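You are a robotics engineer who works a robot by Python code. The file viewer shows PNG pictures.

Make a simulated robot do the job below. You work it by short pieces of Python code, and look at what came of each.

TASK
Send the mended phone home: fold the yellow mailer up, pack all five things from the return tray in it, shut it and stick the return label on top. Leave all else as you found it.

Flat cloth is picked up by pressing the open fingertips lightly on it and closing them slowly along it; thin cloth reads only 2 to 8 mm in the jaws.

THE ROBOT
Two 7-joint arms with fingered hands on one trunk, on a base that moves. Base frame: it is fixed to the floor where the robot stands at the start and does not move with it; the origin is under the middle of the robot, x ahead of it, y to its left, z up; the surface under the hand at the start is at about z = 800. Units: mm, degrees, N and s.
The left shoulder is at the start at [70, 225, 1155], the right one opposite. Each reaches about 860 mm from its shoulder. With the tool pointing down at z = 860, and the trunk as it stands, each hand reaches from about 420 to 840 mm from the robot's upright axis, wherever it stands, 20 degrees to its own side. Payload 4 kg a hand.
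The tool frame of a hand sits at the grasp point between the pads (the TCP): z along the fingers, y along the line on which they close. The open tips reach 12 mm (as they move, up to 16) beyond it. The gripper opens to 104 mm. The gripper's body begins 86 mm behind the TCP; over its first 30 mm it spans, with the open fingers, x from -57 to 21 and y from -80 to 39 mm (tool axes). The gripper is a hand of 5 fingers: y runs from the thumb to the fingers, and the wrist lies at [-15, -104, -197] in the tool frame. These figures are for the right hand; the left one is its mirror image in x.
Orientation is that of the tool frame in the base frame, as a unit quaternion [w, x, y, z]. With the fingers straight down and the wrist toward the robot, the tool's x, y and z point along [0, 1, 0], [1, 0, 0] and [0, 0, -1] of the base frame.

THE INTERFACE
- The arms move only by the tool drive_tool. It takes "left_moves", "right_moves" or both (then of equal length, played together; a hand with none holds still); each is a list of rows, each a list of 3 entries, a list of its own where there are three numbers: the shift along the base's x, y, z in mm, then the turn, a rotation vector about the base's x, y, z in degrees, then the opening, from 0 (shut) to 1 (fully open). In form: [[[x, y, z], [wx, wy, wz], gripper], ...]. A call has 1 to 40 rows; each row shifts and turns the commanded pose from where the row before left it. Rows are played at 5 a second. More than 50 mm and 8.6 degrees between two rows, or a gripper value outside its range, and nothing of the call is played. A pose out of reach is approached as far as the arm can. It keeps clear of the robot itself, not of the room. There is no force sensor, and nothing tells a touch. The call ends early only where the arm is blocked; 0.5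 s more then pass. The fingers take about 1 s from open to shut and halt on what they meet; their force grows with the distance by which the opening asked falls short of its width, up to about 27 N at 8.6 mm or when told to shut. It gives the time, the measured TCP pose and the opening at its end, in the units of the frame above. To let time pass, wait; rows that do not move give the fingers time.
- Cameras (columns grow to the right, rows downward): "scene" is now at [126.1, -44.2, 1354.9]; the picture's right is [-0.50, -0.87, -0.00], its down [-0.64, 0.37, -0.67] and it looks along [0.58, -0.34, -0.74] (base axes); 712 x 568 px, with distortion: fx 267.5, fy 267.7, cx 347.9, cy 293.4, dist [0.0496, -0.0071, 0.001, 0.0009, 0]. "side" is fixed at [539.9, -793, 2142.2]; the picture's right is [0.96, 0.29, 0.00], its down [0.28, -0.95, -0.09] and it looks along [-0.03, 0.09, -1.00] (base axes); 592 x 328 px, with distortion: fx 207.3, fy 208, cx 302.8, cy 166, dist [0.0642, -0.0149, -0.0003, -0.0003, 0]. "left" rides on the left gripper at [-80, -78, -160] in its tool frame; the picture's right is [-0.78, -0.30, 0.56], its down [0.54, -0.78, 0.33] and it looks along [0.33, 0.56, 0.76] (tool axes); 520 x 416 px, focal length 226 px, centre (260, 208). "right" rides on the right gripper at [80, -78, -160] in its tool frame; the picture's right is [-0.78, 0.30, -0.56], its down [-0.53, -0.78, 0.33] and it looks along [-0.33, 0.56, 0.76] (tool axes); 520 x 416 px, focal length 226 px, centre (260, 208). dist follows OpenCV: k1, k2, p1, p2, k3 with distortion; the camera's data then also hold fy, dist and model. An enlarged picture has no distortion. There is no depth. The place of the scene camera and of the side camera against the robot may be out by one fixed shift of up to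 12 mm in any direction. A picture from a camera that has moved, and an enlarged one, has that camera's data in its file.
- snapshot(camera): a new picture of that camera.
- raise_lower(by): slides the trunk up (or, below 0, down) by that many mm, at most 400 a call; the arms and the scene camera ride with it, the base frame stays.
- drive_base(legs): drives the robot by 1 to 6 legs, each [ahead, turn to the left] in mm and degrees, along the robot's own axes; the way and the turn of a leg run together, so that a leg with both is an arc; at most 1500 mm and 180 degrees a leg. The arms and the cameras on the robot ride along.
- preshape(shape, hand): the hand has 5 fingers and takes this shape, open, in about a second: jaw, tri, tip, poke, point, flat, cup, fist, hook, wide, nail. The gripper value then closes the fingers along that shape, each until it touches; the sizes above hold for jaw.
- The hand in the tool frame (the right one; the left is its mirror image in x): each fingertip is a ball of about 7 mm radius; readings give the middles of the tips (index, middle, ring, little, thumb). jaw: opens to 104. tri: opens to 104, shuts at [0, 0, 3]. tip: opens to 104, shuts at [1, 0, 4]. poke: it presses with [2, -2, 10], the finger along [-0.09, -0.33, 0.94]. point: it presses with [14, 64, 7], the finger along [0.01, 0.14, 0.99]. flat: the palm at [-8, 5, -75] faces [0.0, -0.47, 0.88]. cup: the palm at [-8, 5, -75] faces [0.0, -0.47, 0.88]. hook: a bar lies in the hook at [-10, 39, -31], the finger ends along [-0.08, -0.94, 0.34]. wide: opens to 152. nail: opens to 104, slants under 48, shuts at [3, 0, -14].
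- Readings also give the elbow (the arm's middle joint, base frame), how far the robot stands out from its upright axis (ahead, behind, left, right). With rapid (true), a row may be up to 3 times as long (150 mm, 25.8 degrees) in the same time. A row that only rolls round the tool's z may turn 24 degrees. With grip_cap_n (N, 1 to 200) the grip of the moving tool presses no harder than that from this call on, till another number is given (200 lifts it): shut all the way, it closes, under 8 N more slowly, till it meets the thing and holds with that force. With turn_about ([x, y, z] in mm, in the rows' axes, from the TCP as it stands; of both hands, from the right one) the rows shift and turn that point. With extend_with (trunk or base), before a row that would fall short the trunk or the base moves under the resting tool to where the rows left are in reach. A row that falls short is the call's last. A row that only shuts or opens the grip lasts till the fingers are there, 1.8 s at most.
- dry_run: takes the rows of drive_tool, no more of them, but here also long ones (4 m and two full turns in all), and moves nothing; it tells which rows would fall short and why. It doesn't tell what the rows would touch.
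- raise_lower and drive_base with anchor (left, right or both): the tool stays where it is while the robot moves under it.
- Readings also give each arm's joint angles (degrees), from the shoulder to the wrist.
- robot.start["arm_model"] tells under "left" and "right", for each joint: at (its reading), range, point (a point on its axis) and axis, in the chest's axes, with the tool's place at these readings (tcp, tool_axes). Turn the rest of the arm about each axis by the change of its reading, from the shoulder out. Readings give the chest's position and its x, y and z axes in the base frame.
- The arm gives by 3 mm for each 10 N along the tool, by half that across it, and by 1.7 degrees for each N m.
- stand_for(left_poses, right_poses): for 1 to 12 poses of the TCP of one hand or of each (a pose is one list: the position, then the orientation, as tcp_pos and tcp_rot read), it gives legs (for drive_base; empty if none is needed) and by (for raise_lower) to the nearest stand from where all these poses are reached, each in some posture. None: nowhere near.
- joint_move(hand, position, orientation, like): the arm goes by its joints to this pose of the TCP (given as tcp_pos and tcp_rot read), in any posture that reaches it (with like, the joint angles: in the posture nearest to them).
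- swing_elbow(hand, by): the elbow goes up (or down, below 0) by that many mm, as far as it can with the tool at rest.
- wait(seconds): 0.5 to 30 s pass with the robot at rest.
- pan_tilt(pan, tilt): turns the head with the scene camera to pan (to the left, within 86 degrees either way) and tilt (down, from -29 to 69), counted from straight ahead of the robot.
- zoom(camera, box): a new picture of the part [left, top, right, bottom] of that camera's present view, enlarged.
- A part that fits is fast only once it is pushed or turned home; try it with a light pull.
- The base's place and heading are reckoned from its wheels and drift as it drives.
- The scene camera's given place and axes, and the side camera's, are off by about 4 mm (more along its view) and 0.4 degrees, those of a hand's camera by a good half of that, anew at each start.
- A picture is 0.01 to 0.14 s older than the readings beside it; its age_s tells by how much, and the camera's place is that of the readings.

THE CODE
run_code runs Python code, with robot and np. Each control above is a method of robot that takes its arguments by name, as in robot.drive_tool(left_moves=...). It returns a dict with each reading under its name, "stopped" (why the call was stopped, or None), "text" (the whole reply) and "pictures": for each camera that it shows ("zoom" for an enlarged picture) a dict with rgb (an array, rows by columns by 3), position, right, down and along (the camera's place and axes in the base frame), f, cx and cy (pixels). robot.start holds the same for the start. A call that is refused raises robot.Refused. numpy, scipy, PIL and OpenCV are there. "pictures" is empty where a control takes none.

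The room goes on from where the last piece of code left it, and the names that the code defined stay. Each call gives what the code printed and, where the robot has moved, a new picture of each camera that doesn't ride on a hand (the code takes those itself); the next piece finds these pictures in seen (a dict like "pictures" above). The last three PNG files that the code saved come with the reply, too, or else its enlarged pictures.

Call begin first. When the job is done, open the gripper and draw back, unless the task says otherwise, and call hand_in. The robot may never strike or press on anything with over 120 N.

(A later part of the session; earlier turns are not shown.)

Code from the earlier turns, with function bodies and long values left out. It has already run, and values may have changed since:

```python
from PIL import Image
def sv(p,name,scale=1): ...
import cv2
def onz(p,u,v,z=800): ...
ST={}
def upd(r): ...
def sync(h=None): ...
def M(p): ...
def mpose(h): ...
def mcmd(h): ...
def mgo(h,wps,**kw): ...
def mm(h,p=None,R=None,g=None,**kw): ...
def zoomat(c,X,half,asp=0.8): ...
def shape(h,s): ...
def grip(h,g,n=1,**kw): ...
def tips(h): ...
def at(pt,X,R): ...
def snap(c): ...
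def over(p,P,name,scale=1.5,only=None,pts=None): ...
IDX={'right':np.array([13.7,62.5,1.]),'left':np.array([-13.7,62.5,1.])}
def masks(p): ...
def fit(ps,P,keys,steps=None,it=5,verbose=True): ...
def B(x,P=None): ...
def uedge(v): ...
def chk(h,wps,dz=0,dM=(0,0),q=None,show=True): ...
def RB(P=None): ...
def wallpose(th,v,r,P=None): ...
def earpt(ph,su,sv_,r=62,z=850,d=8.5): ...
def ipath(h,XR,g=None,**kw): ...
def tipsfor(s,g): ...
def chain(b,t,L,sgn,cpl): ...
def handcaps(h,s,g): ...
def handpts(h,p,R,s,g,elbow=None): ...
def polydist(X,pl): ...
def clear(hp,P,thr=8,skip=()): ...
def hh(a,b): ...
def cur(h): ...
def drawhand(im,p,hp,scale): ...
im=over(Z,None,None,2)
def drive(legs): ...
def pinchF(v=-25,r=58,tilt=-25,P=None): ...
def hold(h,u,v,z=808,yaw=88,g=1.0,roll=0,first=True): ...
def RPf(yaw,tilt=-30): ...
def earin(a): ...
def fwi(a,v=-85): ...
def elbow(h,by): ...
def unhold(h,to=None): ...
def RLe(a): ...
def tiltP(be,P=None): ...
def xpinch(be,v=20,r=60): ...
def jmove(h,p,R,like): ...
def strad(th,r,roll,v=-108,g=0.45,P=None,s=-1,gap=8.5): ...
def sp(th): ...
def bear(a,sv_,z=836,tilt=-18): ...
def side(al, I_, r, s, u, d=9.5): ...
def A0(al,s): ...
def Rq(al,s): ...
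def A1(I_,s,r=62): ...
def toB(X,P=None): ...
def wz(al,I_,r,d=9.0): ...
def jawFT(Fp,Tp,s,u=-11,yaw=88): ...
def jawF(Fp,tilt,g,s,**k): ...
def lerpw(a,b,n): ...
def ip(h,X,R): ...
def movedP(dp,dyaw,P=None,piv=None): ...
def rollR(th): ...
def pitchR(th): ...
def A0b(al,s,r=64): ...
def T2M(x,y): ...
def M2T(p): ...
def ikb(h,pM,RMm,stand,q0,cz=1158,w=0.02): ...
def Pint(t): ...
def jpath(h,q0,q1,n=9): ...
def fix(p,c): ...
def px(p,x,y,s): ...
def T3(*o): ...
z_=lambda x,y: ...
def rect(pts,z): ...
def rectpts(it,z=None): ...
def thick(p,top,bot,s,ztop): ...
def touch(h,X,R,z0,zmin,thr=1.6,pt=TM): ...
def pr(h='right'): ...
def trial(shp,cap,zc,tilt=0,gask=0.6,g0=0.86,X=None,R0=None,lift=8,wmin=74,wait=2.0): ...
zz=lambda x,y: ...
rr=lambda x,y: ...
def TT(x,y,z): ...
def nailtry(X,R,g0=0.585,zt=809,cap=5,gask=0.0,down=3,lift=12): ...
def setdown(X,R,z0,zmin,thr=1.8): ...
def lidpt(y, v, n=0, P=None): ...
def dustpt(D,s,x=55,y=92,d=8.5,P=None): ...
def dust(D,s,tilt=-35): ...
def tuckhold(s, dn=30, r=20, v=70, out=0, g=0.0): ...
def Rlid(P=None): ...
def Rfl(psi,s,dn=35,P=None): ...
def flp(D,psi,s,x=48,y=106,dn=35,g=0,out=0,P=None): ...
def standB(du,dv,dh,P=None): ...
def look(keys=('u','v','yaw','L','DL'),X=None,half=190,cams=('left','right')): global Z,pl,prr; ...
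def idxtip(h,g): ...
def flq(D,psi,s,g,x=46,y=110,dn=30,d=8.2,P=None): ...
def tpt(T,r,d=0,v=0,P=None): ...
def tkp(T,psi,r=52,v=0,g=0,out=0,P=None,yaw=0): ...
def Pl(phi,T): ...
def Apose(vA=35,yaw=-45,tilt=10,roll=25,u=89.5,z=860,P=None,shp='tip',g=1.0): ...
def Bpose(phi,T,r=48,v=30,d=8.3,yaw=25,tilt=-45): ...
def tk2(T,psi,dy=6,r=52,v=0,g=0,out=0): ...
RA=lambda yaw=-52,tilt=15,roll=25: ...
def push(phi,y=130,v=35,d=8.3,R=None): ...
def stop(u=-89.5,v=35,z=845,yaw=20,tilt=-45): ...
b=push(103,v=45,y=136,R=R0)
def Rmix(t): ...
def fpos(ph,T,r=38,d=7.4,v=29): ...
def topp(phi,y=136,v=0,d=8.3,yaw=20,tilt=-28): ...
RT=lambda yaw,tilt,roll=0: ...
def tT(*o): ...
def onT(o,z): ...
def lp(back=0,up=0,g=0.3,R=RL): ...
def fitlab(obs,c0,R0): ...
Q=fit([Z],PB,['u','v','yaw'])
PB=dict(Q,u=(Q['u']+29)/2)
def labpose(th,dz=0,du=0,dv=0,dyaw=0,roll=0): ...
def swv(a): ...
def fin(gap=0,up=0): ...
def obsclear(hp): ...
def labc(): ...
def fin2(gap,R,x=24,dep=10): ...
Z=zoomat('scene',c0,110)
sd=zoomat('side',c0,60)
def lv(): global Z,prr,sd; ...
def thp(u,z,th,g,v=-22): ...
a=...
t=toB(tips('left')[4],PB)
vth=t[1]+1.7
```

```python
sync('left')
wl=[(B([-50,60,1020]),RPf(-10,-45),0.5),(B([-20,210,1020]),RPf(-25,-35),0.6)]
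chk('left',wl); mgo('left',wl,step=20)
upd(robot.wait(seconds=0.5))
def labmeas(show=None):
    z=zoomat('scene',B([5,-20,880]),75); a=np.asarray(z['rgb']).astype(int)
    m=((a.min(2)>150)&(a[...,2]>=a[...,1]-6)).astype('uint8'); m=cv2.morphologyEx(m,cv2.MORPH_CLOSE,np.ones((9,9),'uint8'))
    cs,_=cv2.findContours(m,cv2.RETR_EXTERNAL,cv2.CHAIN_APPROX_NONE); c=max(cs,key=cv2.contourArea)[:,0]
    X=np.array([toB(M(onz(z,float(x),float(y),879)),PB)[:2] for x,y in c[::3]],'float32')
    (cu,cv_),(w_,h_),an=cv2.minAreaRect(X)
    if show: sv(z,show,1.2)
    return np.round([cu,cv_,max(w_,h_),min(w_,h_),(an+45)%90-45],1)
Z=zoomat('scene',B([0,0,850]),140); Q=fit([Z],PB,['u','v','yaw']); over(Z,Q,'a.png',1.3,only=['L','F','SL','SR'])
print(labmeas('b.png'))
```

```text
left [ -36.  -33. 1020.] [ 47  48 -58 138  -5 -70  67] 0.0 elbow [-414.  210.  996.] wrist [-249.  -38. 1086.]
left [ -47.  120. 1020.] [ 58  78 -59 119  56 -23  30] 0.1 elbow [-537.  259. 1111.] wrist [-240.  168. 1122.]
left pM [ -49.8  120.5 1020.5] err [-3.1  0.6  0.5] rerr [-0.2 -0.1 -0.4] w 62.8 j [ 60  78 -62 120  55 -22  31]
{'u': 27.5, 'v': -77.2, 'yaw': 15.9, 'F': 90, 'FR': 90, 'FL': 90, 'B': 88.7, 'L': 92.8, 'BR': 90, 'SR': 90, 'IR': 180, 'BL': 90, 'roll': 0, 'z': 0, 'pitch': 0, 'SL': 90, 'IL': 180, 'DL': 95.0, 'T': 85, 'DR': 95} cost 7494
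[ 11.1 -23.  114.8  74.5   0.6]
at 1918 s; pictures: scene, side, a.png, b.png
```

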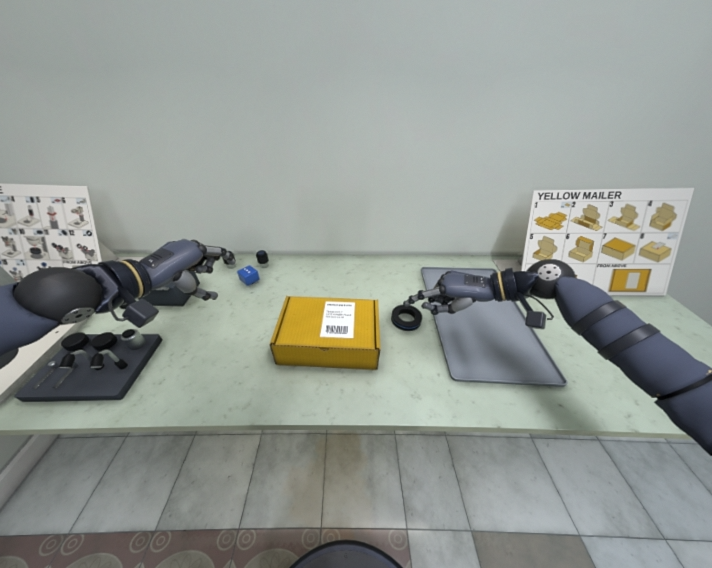

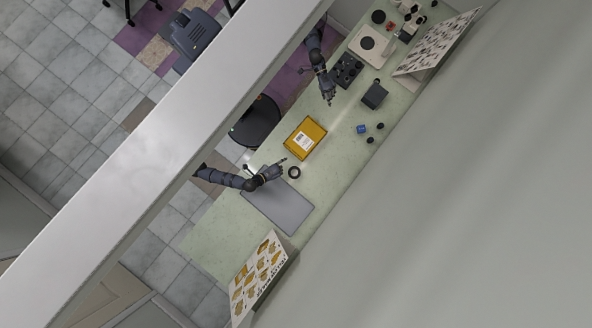

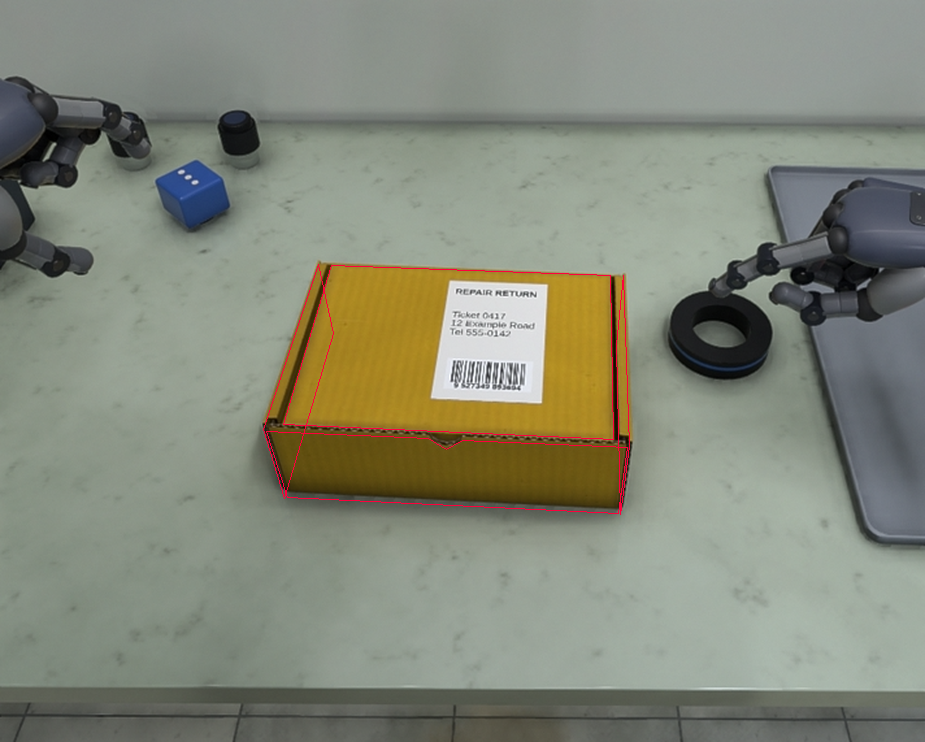

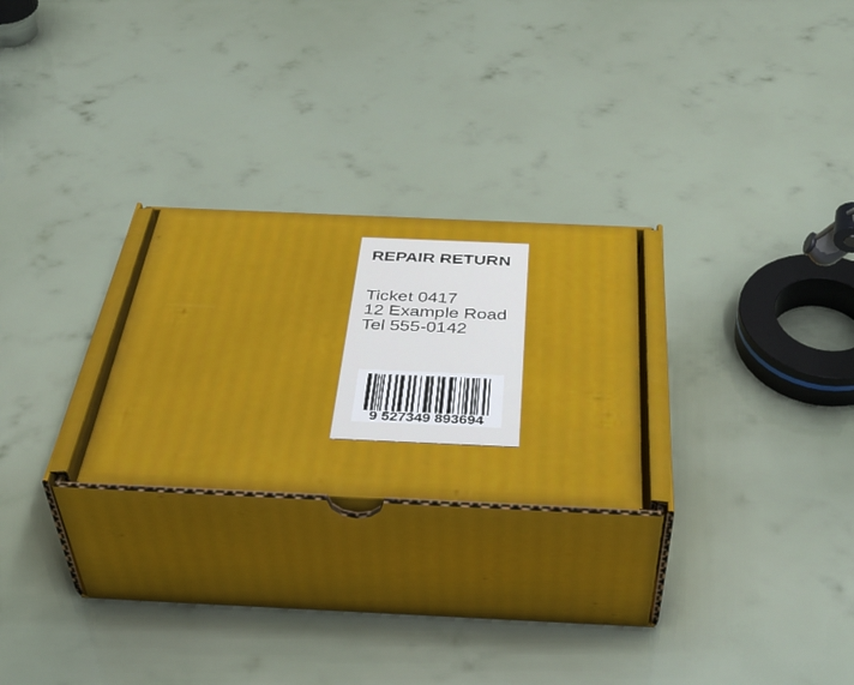

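```python
Rp=RPf(55,-25)
def tipat(u,v,z): return at(IDX['right'],B([u,v,z]),Rp),Rp,None
print(clear(handpts('right',*tipat(10,-23,884)[:2],'point',1.0),PB,15))
sync('right')
mgo('right',[tipat(11,-60,945),tipat(11,-23,915),tipat(11,-23,892)],step=12); upd(robot.wait(seconds=0.5))
t=toB(tips('right')[0],PB); off=np.array([11,-23,892])-t; print(t.round(1),off.round(1),labmeas())
l0=labmeas(); u=11
for z in (888,887,886,885,884):
    mgo('right',[tipat(*(np.array([u,-23,z])+off))],step=1,quiet=True); u-=2
    mgo('right',[tipat(*(np.array([u,-23,z])+off))],step=1,quiet=True); upd(robot.wait(seconds=0.5))
    l=labmeas(); print(z,toB(tips('right')[0],PB).round(1),l)
    if abs(l[0]-l0[0])>0.8: break
labmeas('a.png')
```

```text
[(-3, 'L', 'index'), (2, 'L', 'thumbP'), (3, 'IR', 'ringM'), (4, 'IR', 'ring'), (4, 'L', 'thumb'), (5, 'L', 'middleM'), (6, 'L', 'middle'), (6, 'SR', 'ringM'), (7, 'DR', 'middleM'), (7, 'DR', 'ringM'), (7, 'IR', 'middleM'), (7, 'L', 'indexM'), (7, 'L', 'middleP'), (7, 'L', 'ringM'), (7, 'SR', 'ring'), (8, 'DR', 'middle'), (8, 'DR', 'ring'), (8, 'IR', 'middle'), (8, 'L', 'ring'), (11, 'L', 'ringP'), (11, 'SR', 'middleM'), (12, 'IR', 'littleM'), (12, 'SR', 'littleM'), (12, 'SR', 'middle'), (13, 'IR', 'little'), (13, 'IR', 'thumbP'), (13, 'SR', 'little'), (14, 'IR', 'thenar')]
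right pM [  40.5 -155.7  866.6] err [ 1.5 -0.8  0.1] rerr [ 0.   0.1 -0. ] w 96.2 j [ 45  40 -58 106  54 -36   5]
[ 13.1 -25.2 893.1] [-2.1  2.2 -1.1] [ 11.1 -23.2 114.8  74.5   0.6]
888 [  7.8 -21.1 889.5] [ 11.1 -23.1 114.9  74.5   0.6]
887 [  6.  -21.2 888. ] [ 11.2 -23.1 114.8  74.5   0.6]
886 [  3.6 -21.2 887.9] [ 11.2 -23.2 114.9  74.5   0.6]
885 [ -0.5 -19.9 886.4] [  9.7 -21.9 114.7  74.4   0.6]
at 1930 s; pictures: scene, side, a.png
```

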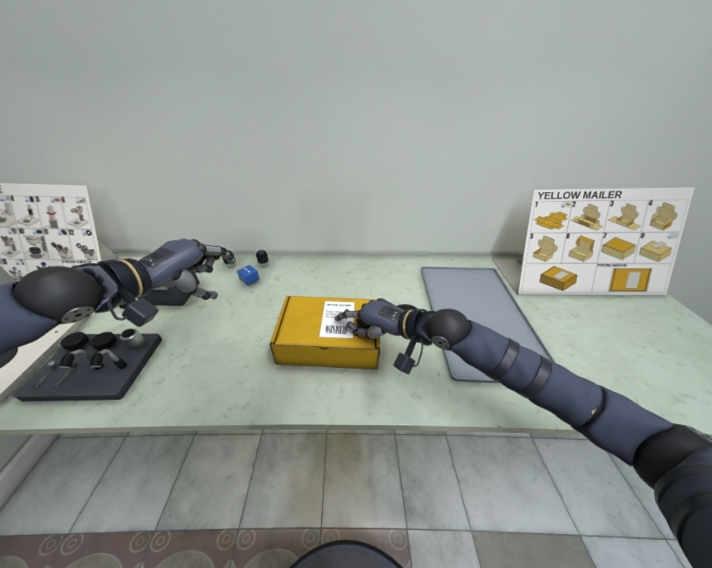

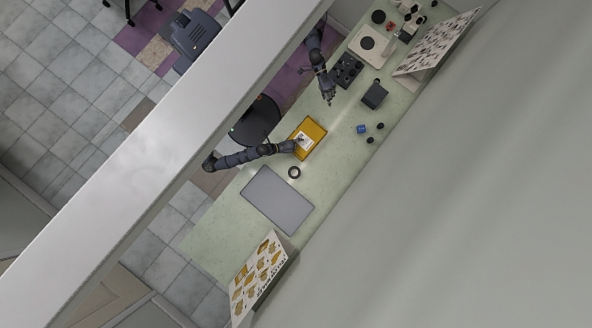

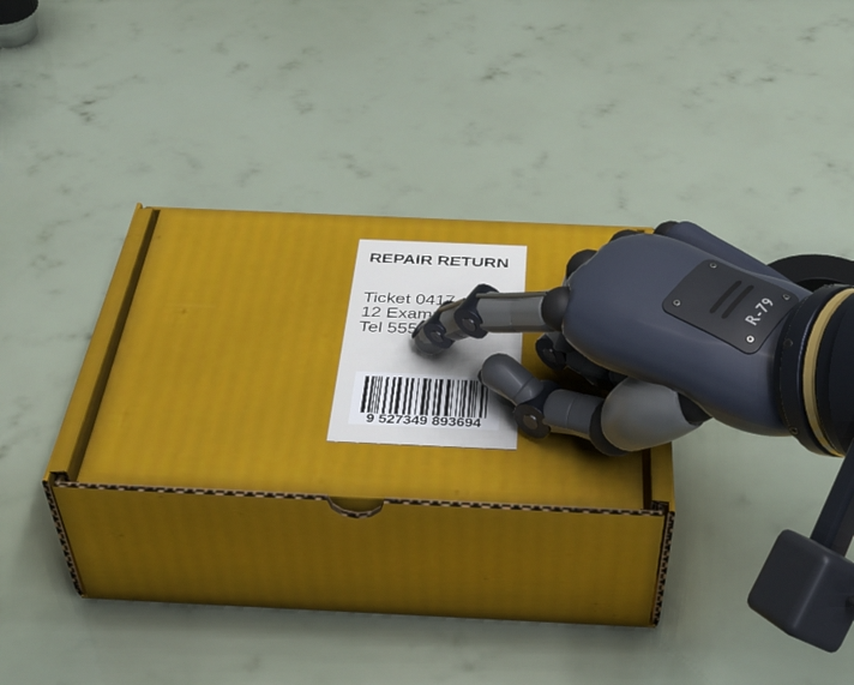

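```python
z=885; v=-23
for i in range(5):
    u-=2; z-=0.08; v+=0.4
    mgo('right',[tipat(*(np.array([u,v,z])+off))],step=1,quiet=True); upd(robot.wait(seconds=0.5))
    l=labmeas(); print(round(z,1),toB(tips('right')[0],PB).round(1),l)
    if l[0]<2.8: break
labmeas('a.png')
```

```text
884.9 [ -2.  -20.4 886.8] [  9.  -21.9 114.9  74.4   0.7]
884.8 [ -4.6 -18.3 884.9] [  6.8 -21.6 114.7  74.7   0.5]
884.8 [ -6.6 -18.2 887.4] [  4.5 -21.4 114.7  74.4   0.5]
884.7 [ -8.7 -19.3 888.1] [  4.2 -21.3 114.6  74.6   0.5]
884.6 [-10.7 -18.2 886. ] [  4.2 -21.4 114.6  74.4   0.5]
at 1936 s; pictures: scene, side, a.png
```

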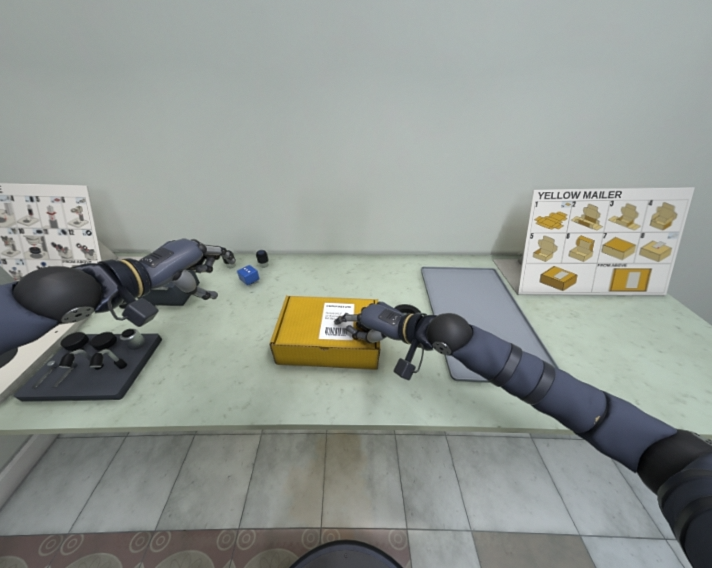

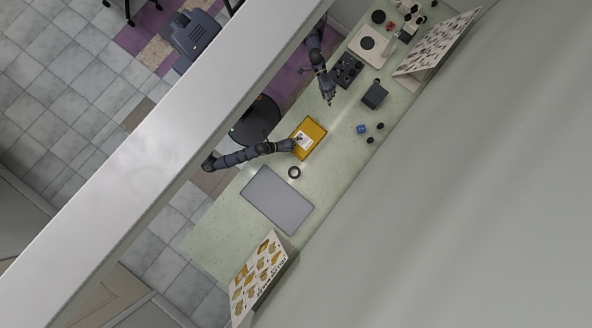

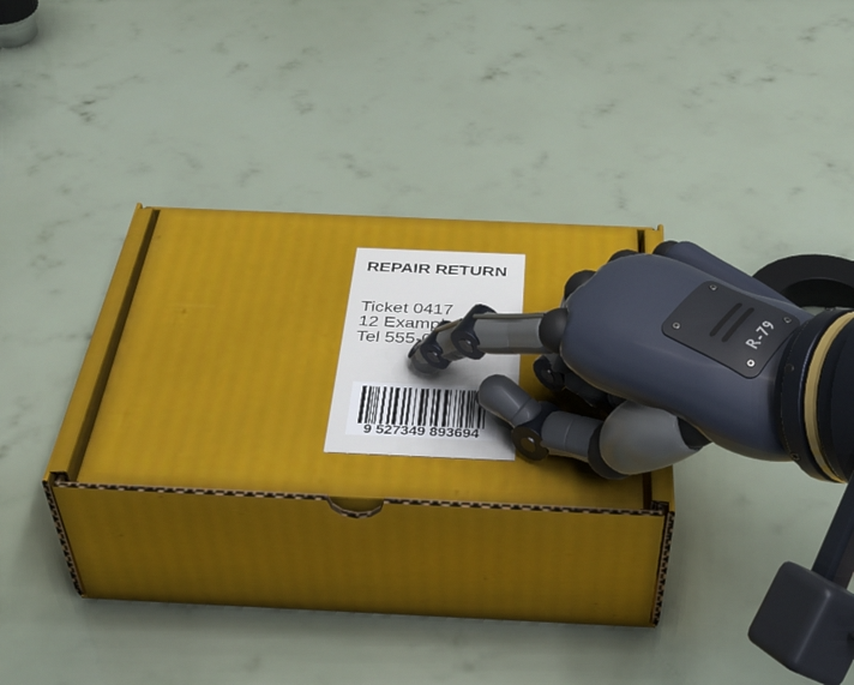

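```python
mgo('right',[tipat(u,v,900)],step=4,quiet=True)
Rp=RPf(50,-12)
mgo('right',[tipat(10,-21,915),tipat(38,-21,893)],step=8,astep=3); upd(robot.wait(seconds=0.5)); sync('right')
def press(u,v,depths,hold=2.5):
    mgo('right',[tipat(u,v,893)],step=6,quiet=True); upd(robot.wait(seconds=0.5))
    e0=mpose('right')[0][2]-mcmd('right')[0][2]; t0=toB(tips('right')[0],PB)
    for z in depths:
        mgo('right',[tipat(u,v,z)],step=1.5,quiet=True); upd(robot.wait(seconds=0.5))
        print('  cmd',z,'arm give',round(mpose('right')[0][2]-mcmd('right')[0][2]-e0,1),'tip',toB(tips('right')[0],PB).round(1))
    upd(robot.wait(seconds=hold))
    mgo('right',[tipat(u,v,897)],step=3,quiet=True)
press(38,-21,(886,883,880,877))
press(4,-21,(885,882,879,876))
mgo('right',[tipat(4,-60,950)],step=12,quiet=True); upd(robot.wait(seconds=0.5))
print(labmeas('a.png')); prr=zoomat('right',B([-30,0,880]),110); sv(prr,'b.png',1.7)
```

```text
right pM [  56.  -149.5  883.8] err [-1.7 -0.6  2.8] rerr [-0.1  0.1  0.1] w 96.2 j [ 54  33 -58 102  53 -56  12]
  cmd 886 arm give 1.7 tip [ 39.  -21.4 889.2]
  cmd 883 arm give 0.8 tip [ 38.8 -20.8 884.8]
  cmd 880 arm give 2.9 tip [ 40.  -19.4 883.9]
  cmd 877 arm give 5.3 tip [ 39.2 -20.3 884.5]
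  cmd 885 arm give -0.6 tip [  2.5 -19.2 885. ]
  cmd 882 arm give 1.5 tip [  2.  -19.5 884.5]
  cmd 879 arm give 4.3 tip [  4.7 -19.6 883.8]
  cmd 876 arm give 5.9 tip [  4.5 -20.2 883.6]
[  4.3 -21.4 114.7  74.4   0.6]
at 1966 s; pictures: scene, side, a.png, b.png
```

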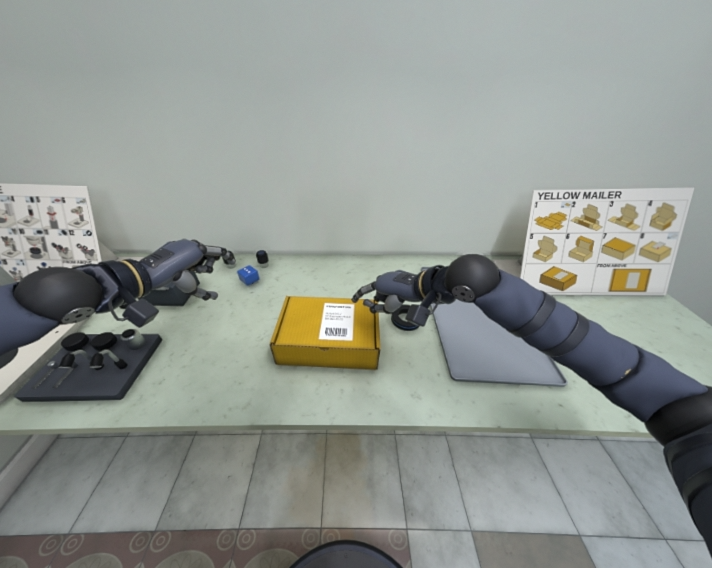

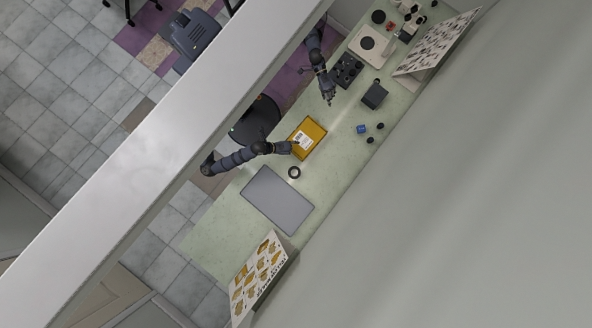

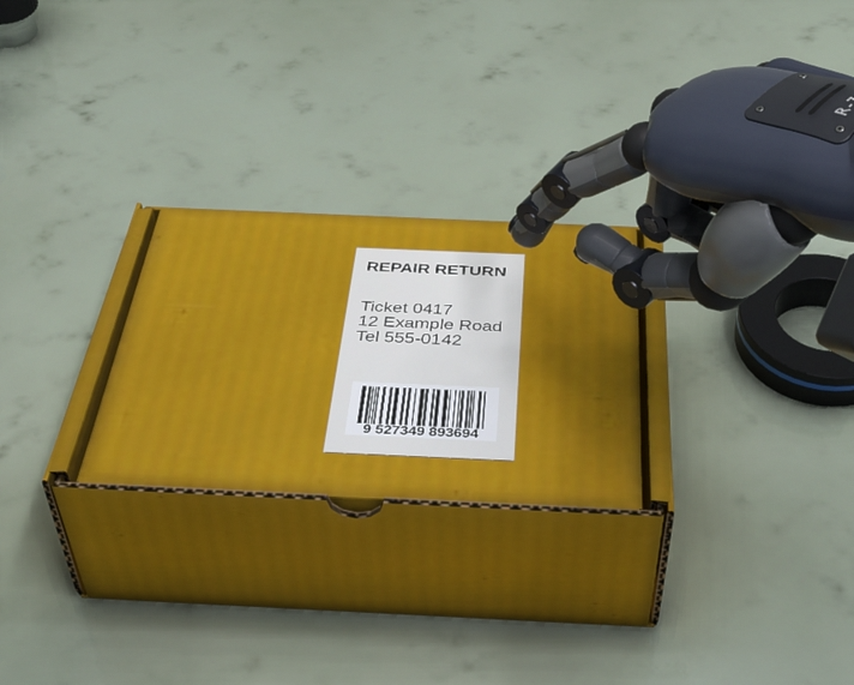

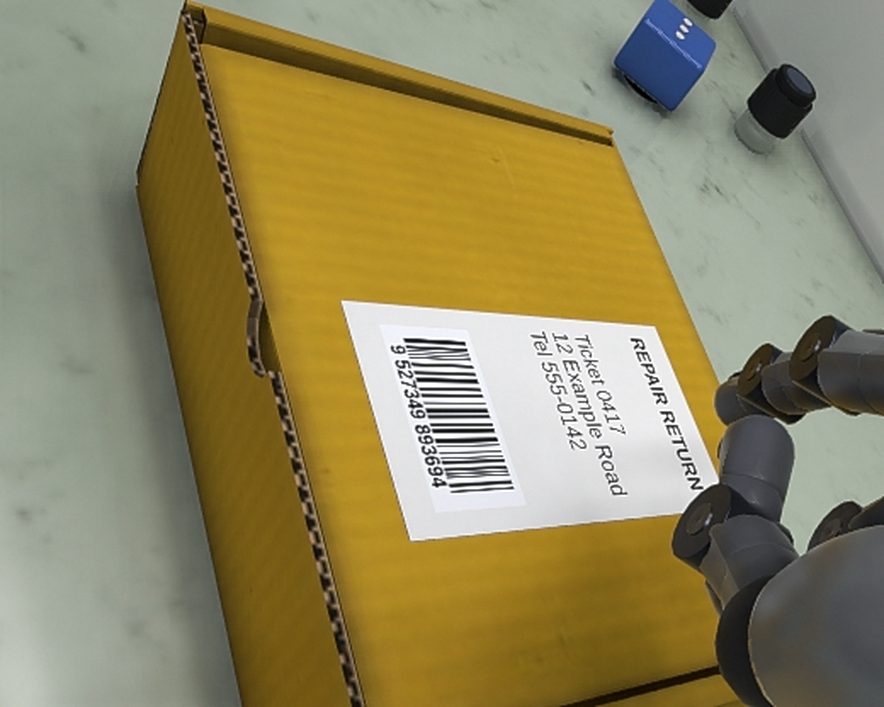

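```python
mgo('right',[tipat(-32,-21,905)],step=12,quiet=True)
for uu,vv,zz in [(-32,-21,876),(-40,3,877),(48,3,878.5),(48,-46,878.5),(-40,-46,877)]:
    print(uu,vv); press(uu,vv,(zz,),hold=1.0)
mgo('right',[tipat(10,-21,895)],step=8,quiet=True)
def boxcorner():
    z=zoomat('scene',B([-80,118,880]),25); a=np.asarray(z['rgb']).astype(int); m=(a[...,0]-a[...,2]>50); ys,xs=np.nonzero(m); return np.round([xs.mean(),ys.mean()],1)
print('before',labmeas(),boxcorner())
mgo('right',[tipat(10,-21,883)],step=1.5,quiet=True); upd(robot.wait(seconds=0.5)); print(toB(tips('right')[0],PB).round(1),(mpose('right')[0]-mcmd('right')[0]).round(1))
for uu in (7,4,1):
    mgo('right',[tipat(uu,-21,882.8)],step=1,quiet=True); upd(robot.wait(seconds=0.5)); print(toB(tips('right')[0],PB).round(1),labmeas(),boxcorner())
mgo('right',[tipat(1,-21,900)],step=3,quiet=True); upd(robot.wait(seconds=0.5))
print('after',labmeas('a.png'),boxcorner())
```

```text
-32 -21
  cmd 876 arm give 6.1 tip [-32.3 -19.8 884.1]
-40 3
  cmd 877 arm give 2.6 tip [-41.5   5.  882.5]
48 3
  cmd 878.5 arm give 4.7 tip [ 46.3   4.5 886.3]
48 -46
  cmd 878.5 arm give 5.2 tip [ 47.1 -44.4 887.9]
-40 -46
  cmd 877 arm give 3.7 tip [-40.  -45.9 884. ]
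before [  4.1 -21.5 115.   74.4   0.7] [557.3 277.1]
[  7.8 -22.  884.9] [-1.  -1.4  0.3]
[  6.4 -20.9 884.1] [  4.2 -21.3 115.1  74.3   0.8] [557.2 276.8]
[  3.1 -20.9 885.1] [  4.3 -21.5 114.9  74.3   0.7] [557.4 276.7]
[  1.6 -21.3 886.6] [  4.1 -21.5 114.9  74.2   0.7] [557.3 276.8]
after [  4.2 -21.4 114.9  74.5   0.6] [557.7 277. ]
at 2020 s; pictures: scene, side, a.png
```

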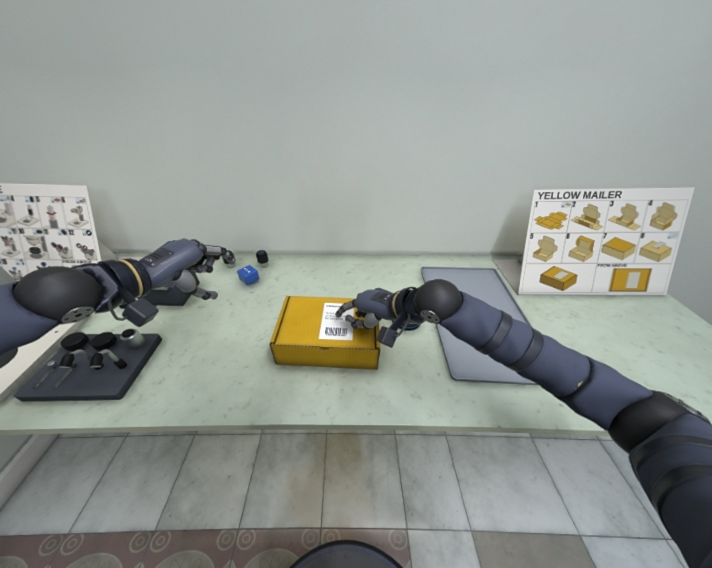

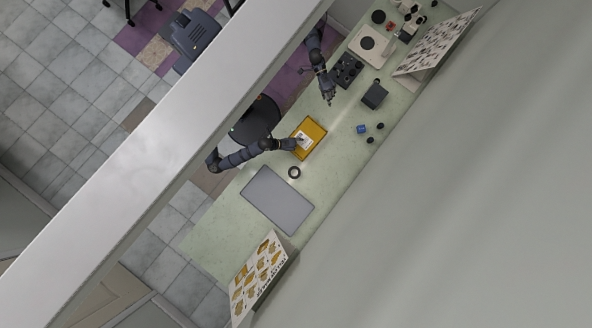

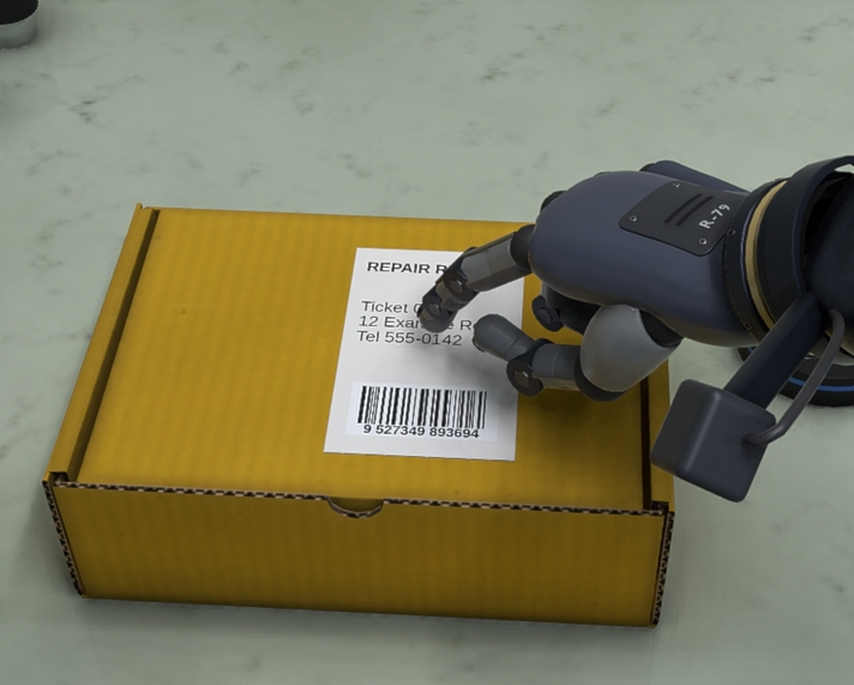

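```python
mgo('right',[tipat(4,-24,890),tipat(4,-24,881)],step=1.5,quiet=True); upd(robot.wait(seconds=0.5)); print(toB(tips('right')[0],PB).round(1),(mpose('right')[0]-mcmd('right')[0]).round(1))
for vv in (-21,-18,-15):
    mgo('right',[tipat(4,vv,881)],step=1,quiet=True); upd(robot.wait(seconds=0.5)); print(toB(tips('right')[0],PB).round(1),(mpose('right')[0]-mcmd('right')[0]).round(1),labmeas(),boxcorner())
mgo('right',[tipat(4,-15,900)],step=3,quiet=True)
mgo('right',[tipat(0,-90,960),tipat(-20,-230,1000)],step=15,quiet=True); upd(robot.wait(seconds=0.5))
print('after',labmeas('a.png'),boxcorner())
```

```text
[  3.5 -24.6 884.6] [-0.3 -1.1  2.1]
[  4.  -22.1 886.4] [-0.7 -1.4  3.4] [  4.1 -21.4 115.   74.2   0.9] [557.5 277.8]
[  5.  -17.7 885.3] [ 0.4 -0.2  2.4] [  4.2 -21.4 115.1  74.3   0.9] [557.4 277.7]
[  5.1 -15.7 885.1] [ 0.8 -1.2  2.2] [  4.2 -21.2 115.1  74.    0.9] [557.4 277.5]
after [  4.2 -21.3 114.8  74.5   0.6] [557.5 276.8]
at 2035 s; pictures: scene, side, a.png
```

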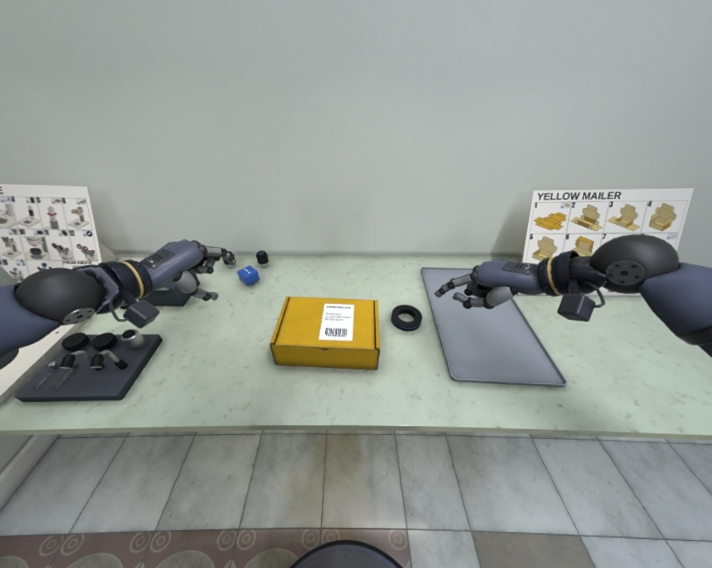

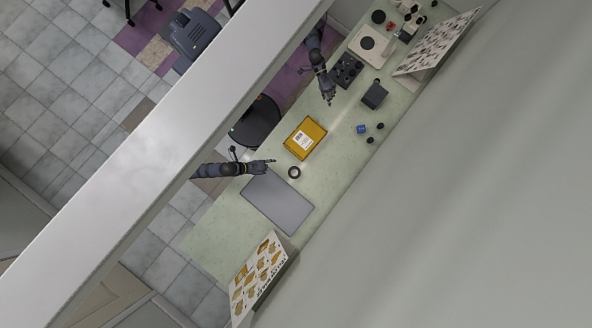

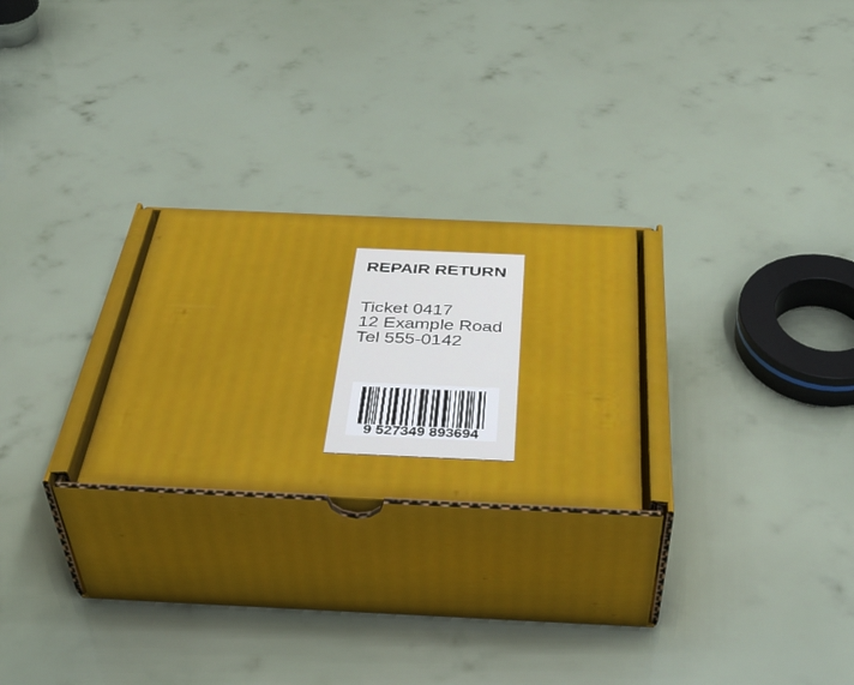

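```python
sync()
mm('right',TT(-130,-330,1060),RT(15,-20),None,step=20,quiet=True); shape('right','jaw')
mm('left',TT(-130,190,1070),RT(-15,-20),1.0,step=20,quiet=True); shape('left','jaw')
drive([[-120,0]])
upd(robot.wait(seconds=20))
s0=robot.start['pictures']['side']; s1_=snap('side')
a=np.asarray(s0['rgb']).astype('uint8'); b=np.asarray(s1_['rgb']).astype('uint8')
box=(210,0,470,260)
im=Image.new('RGB',(1560,780))
for i,x in enumerate((a,b)): im.paste(Image.fromarray(x).crop(box).resize((780,780),Image.LANCZOS),(780*i,0))
im.save('a.png')
Z=zoomat('scene',B([0,0,850]),110); sv(Z,'b.png',1.4)
sd=zoomat('side',B([0,0,850]),70); sv(sd,'c.png',1.6)
print(mpose('left')[0].round(),mpose('right')[0].round(),ST['left_width'],ST['right_width'])
```

```text
right pM [  -8.8 -358.  1053.5] err [ 9.1 -3.8 -6.5] rerr [-0.5  0.6  2.9] w 0.0 j [ 54  74 -36 144  58 -71  50]
STOP None ['right hand out of reach, approached as far as the arm can: row 6 (row 6: joint 4 at its end (1 is at the shoulder); short by 12.0 mm and 3.0 degrees)']
Traceback (most recent call last):
  File "code253", line 2, in <module>
    mm('right',TT(-130,-330,1060),RT(15,-20),None,step=20,quiet=True); shape('right','jaw')
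    ~~^^^^^^^^^^^^^^^^^^^^^^^^^^^^^^^^^^^^^^^^^^^^^^^^^^^^^^^^^^^^^^^
  File "code8", line 23, in mm
    def mm(h,p=None,R=None,g=None,**kw): return mgo(h,[(p,R,g)],**kw)
                                                ~~~^^^^^^^^^^^^^^^^^^
  File "code8", line 22, in mgo
    def mgo(h,wps,**kw): return go(h,tw(wps),**kw)
                                ~~^^^^^^^^^^^^^^^^
  File "code14", line 6, in go
    if bad(r) and not ok: raise Bad()
                          ^^^^^^^^^^^
Bad
at 2036 s; pictures: scene, side
```

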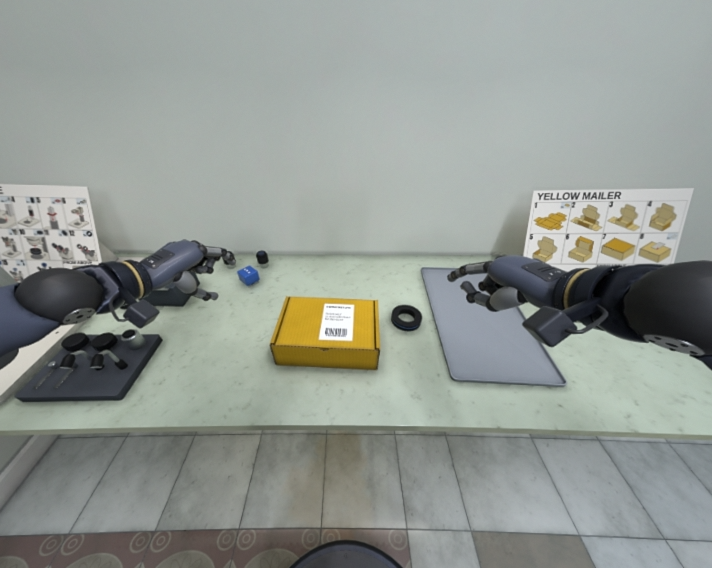

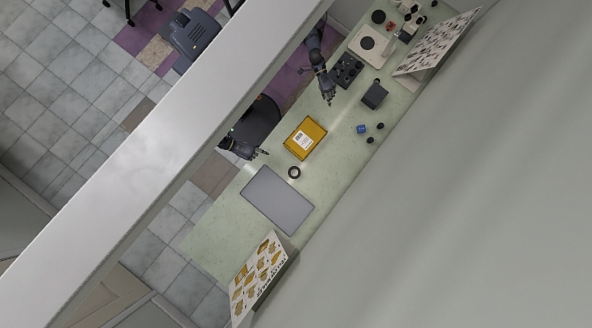

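```python
sync()
shape('right','jaw')
p,R=mcmd('left'); mm('left',p+[0,0,50],R,1.0,step=20,quiet=True); shape('left','jaw')
drive([[-90,0]])
upd(robot.wait(seconds=20))
s0=robot.start['pictures']['side']; s1_=snap('side')
a=np.asarray(s0['rgb']).astype('uint8'); b=np.asarray(s1_['rgb']).astype('uint8')
bx=(210,0,470,300)
im=Image.new('RGB',(1560,900))
for i,x in enumerate((a,b)): im.paste(Image.fromarray(x).crop(bx).resize((780,900),Image.LANCZOS),(780*i,0))
im.save('a.png')
Z=zoomat('scene',B([0,0,850]),110); sv(Z,'b.png',1.4)
sd=zoomat('side',B([0,0,850]),70); sv(sd,'c.png',1.6)
print(mpose('left')[0].round(),mpose('right')[0].round(),ST['left_width'],ST['right_width'])
```

```text
None [-162.4, -303.5, -21.1] chest M [-585.91 -331.47 1150.5 ] hdg 18.9 [632.0, 270.0, 616.0, 611.0]
[-135.   91. 1070.] [ -94. -388. 1053.] 97.5 103.9
at 2063 s; pictures: scene, side, a.png, b.png, c.png
```

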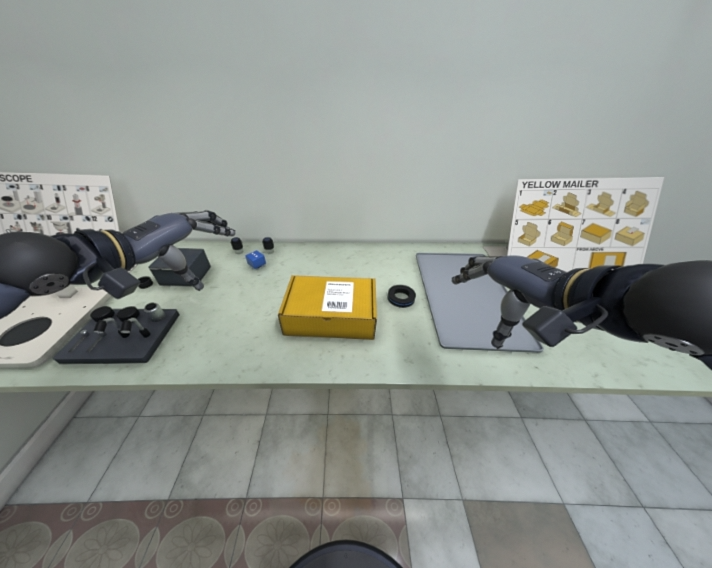

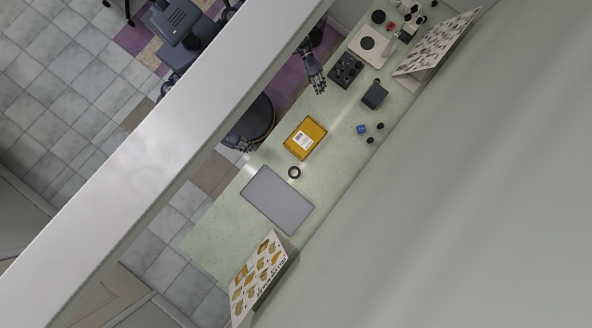

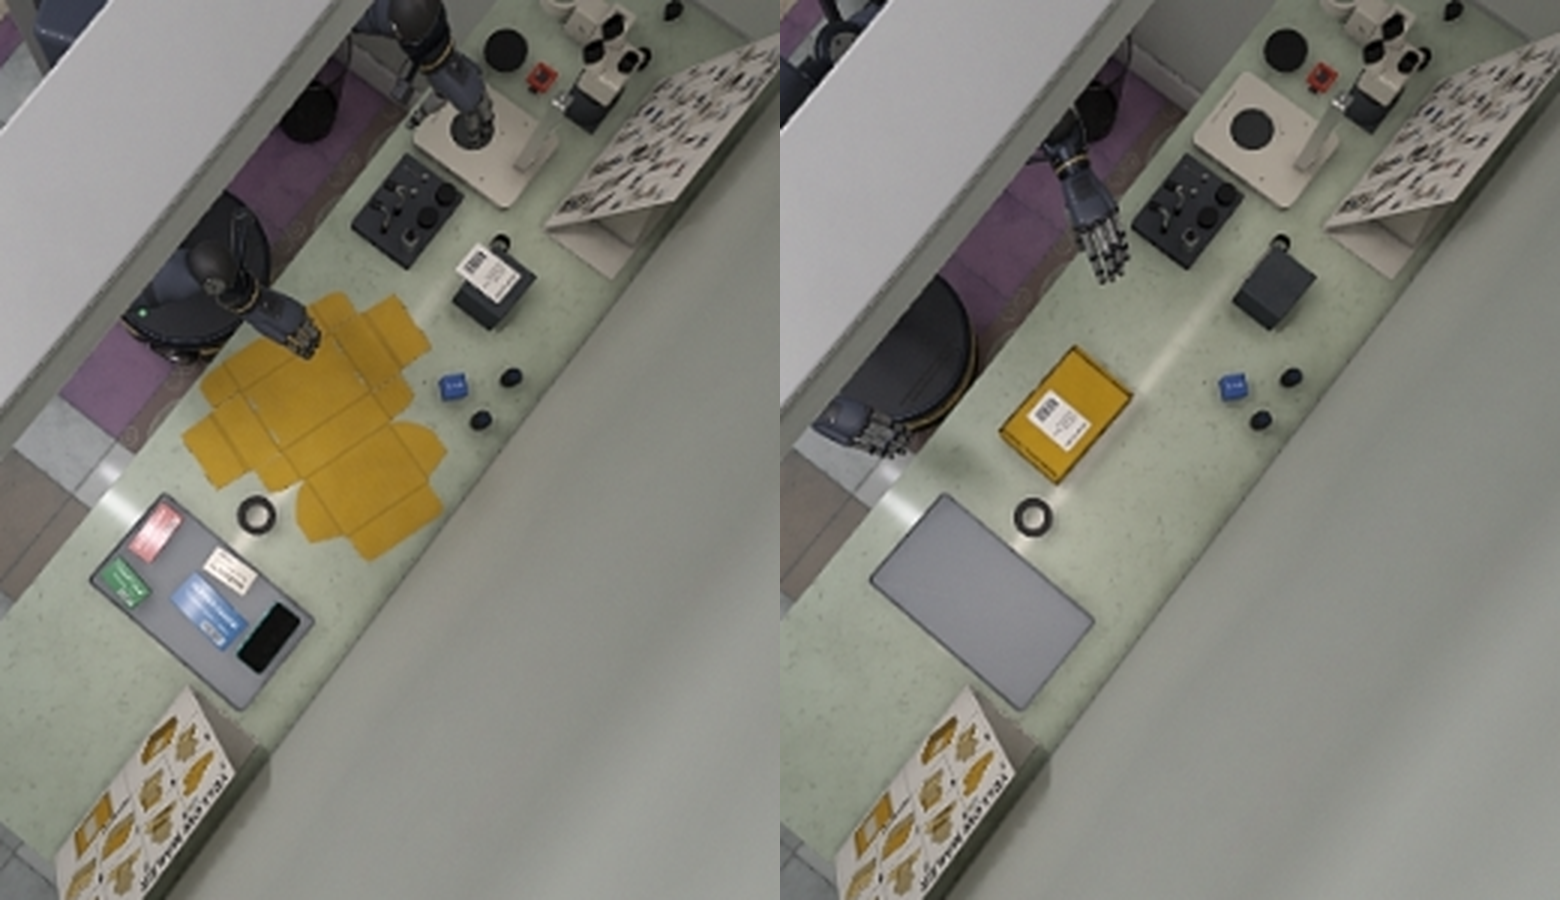

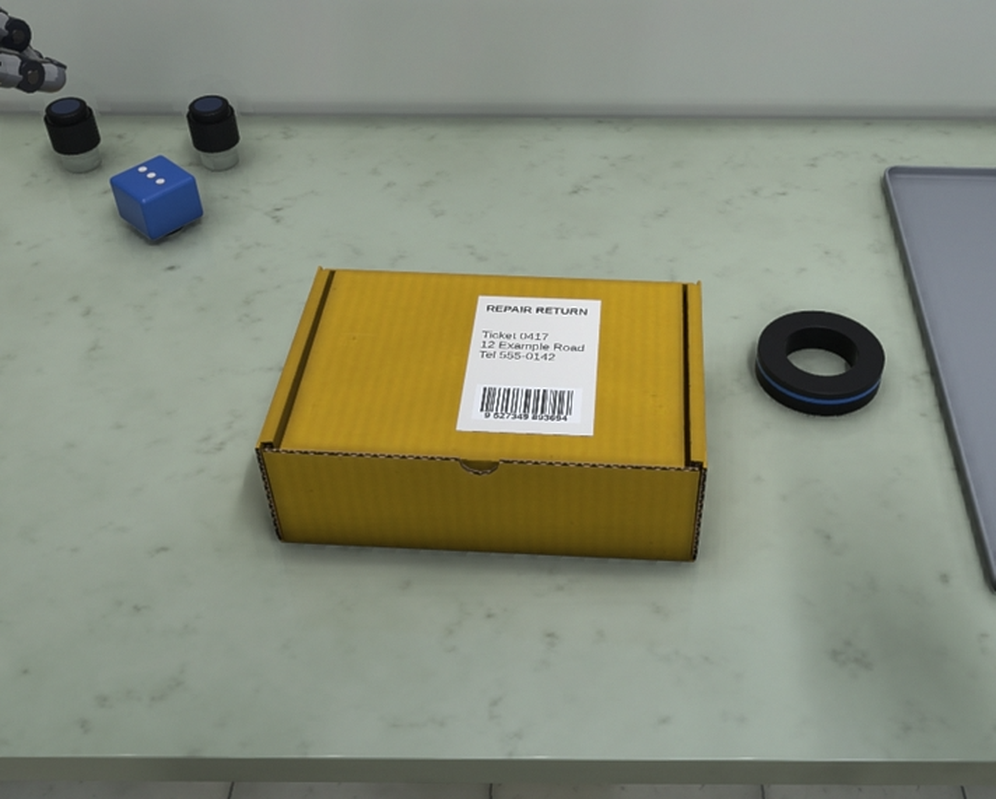

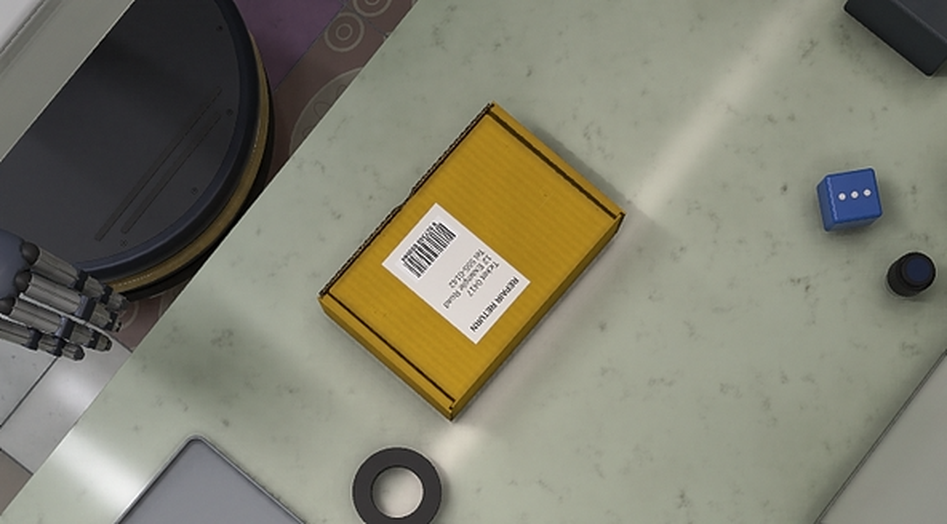

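Request:
hand_in()

```text
Handed in.
```

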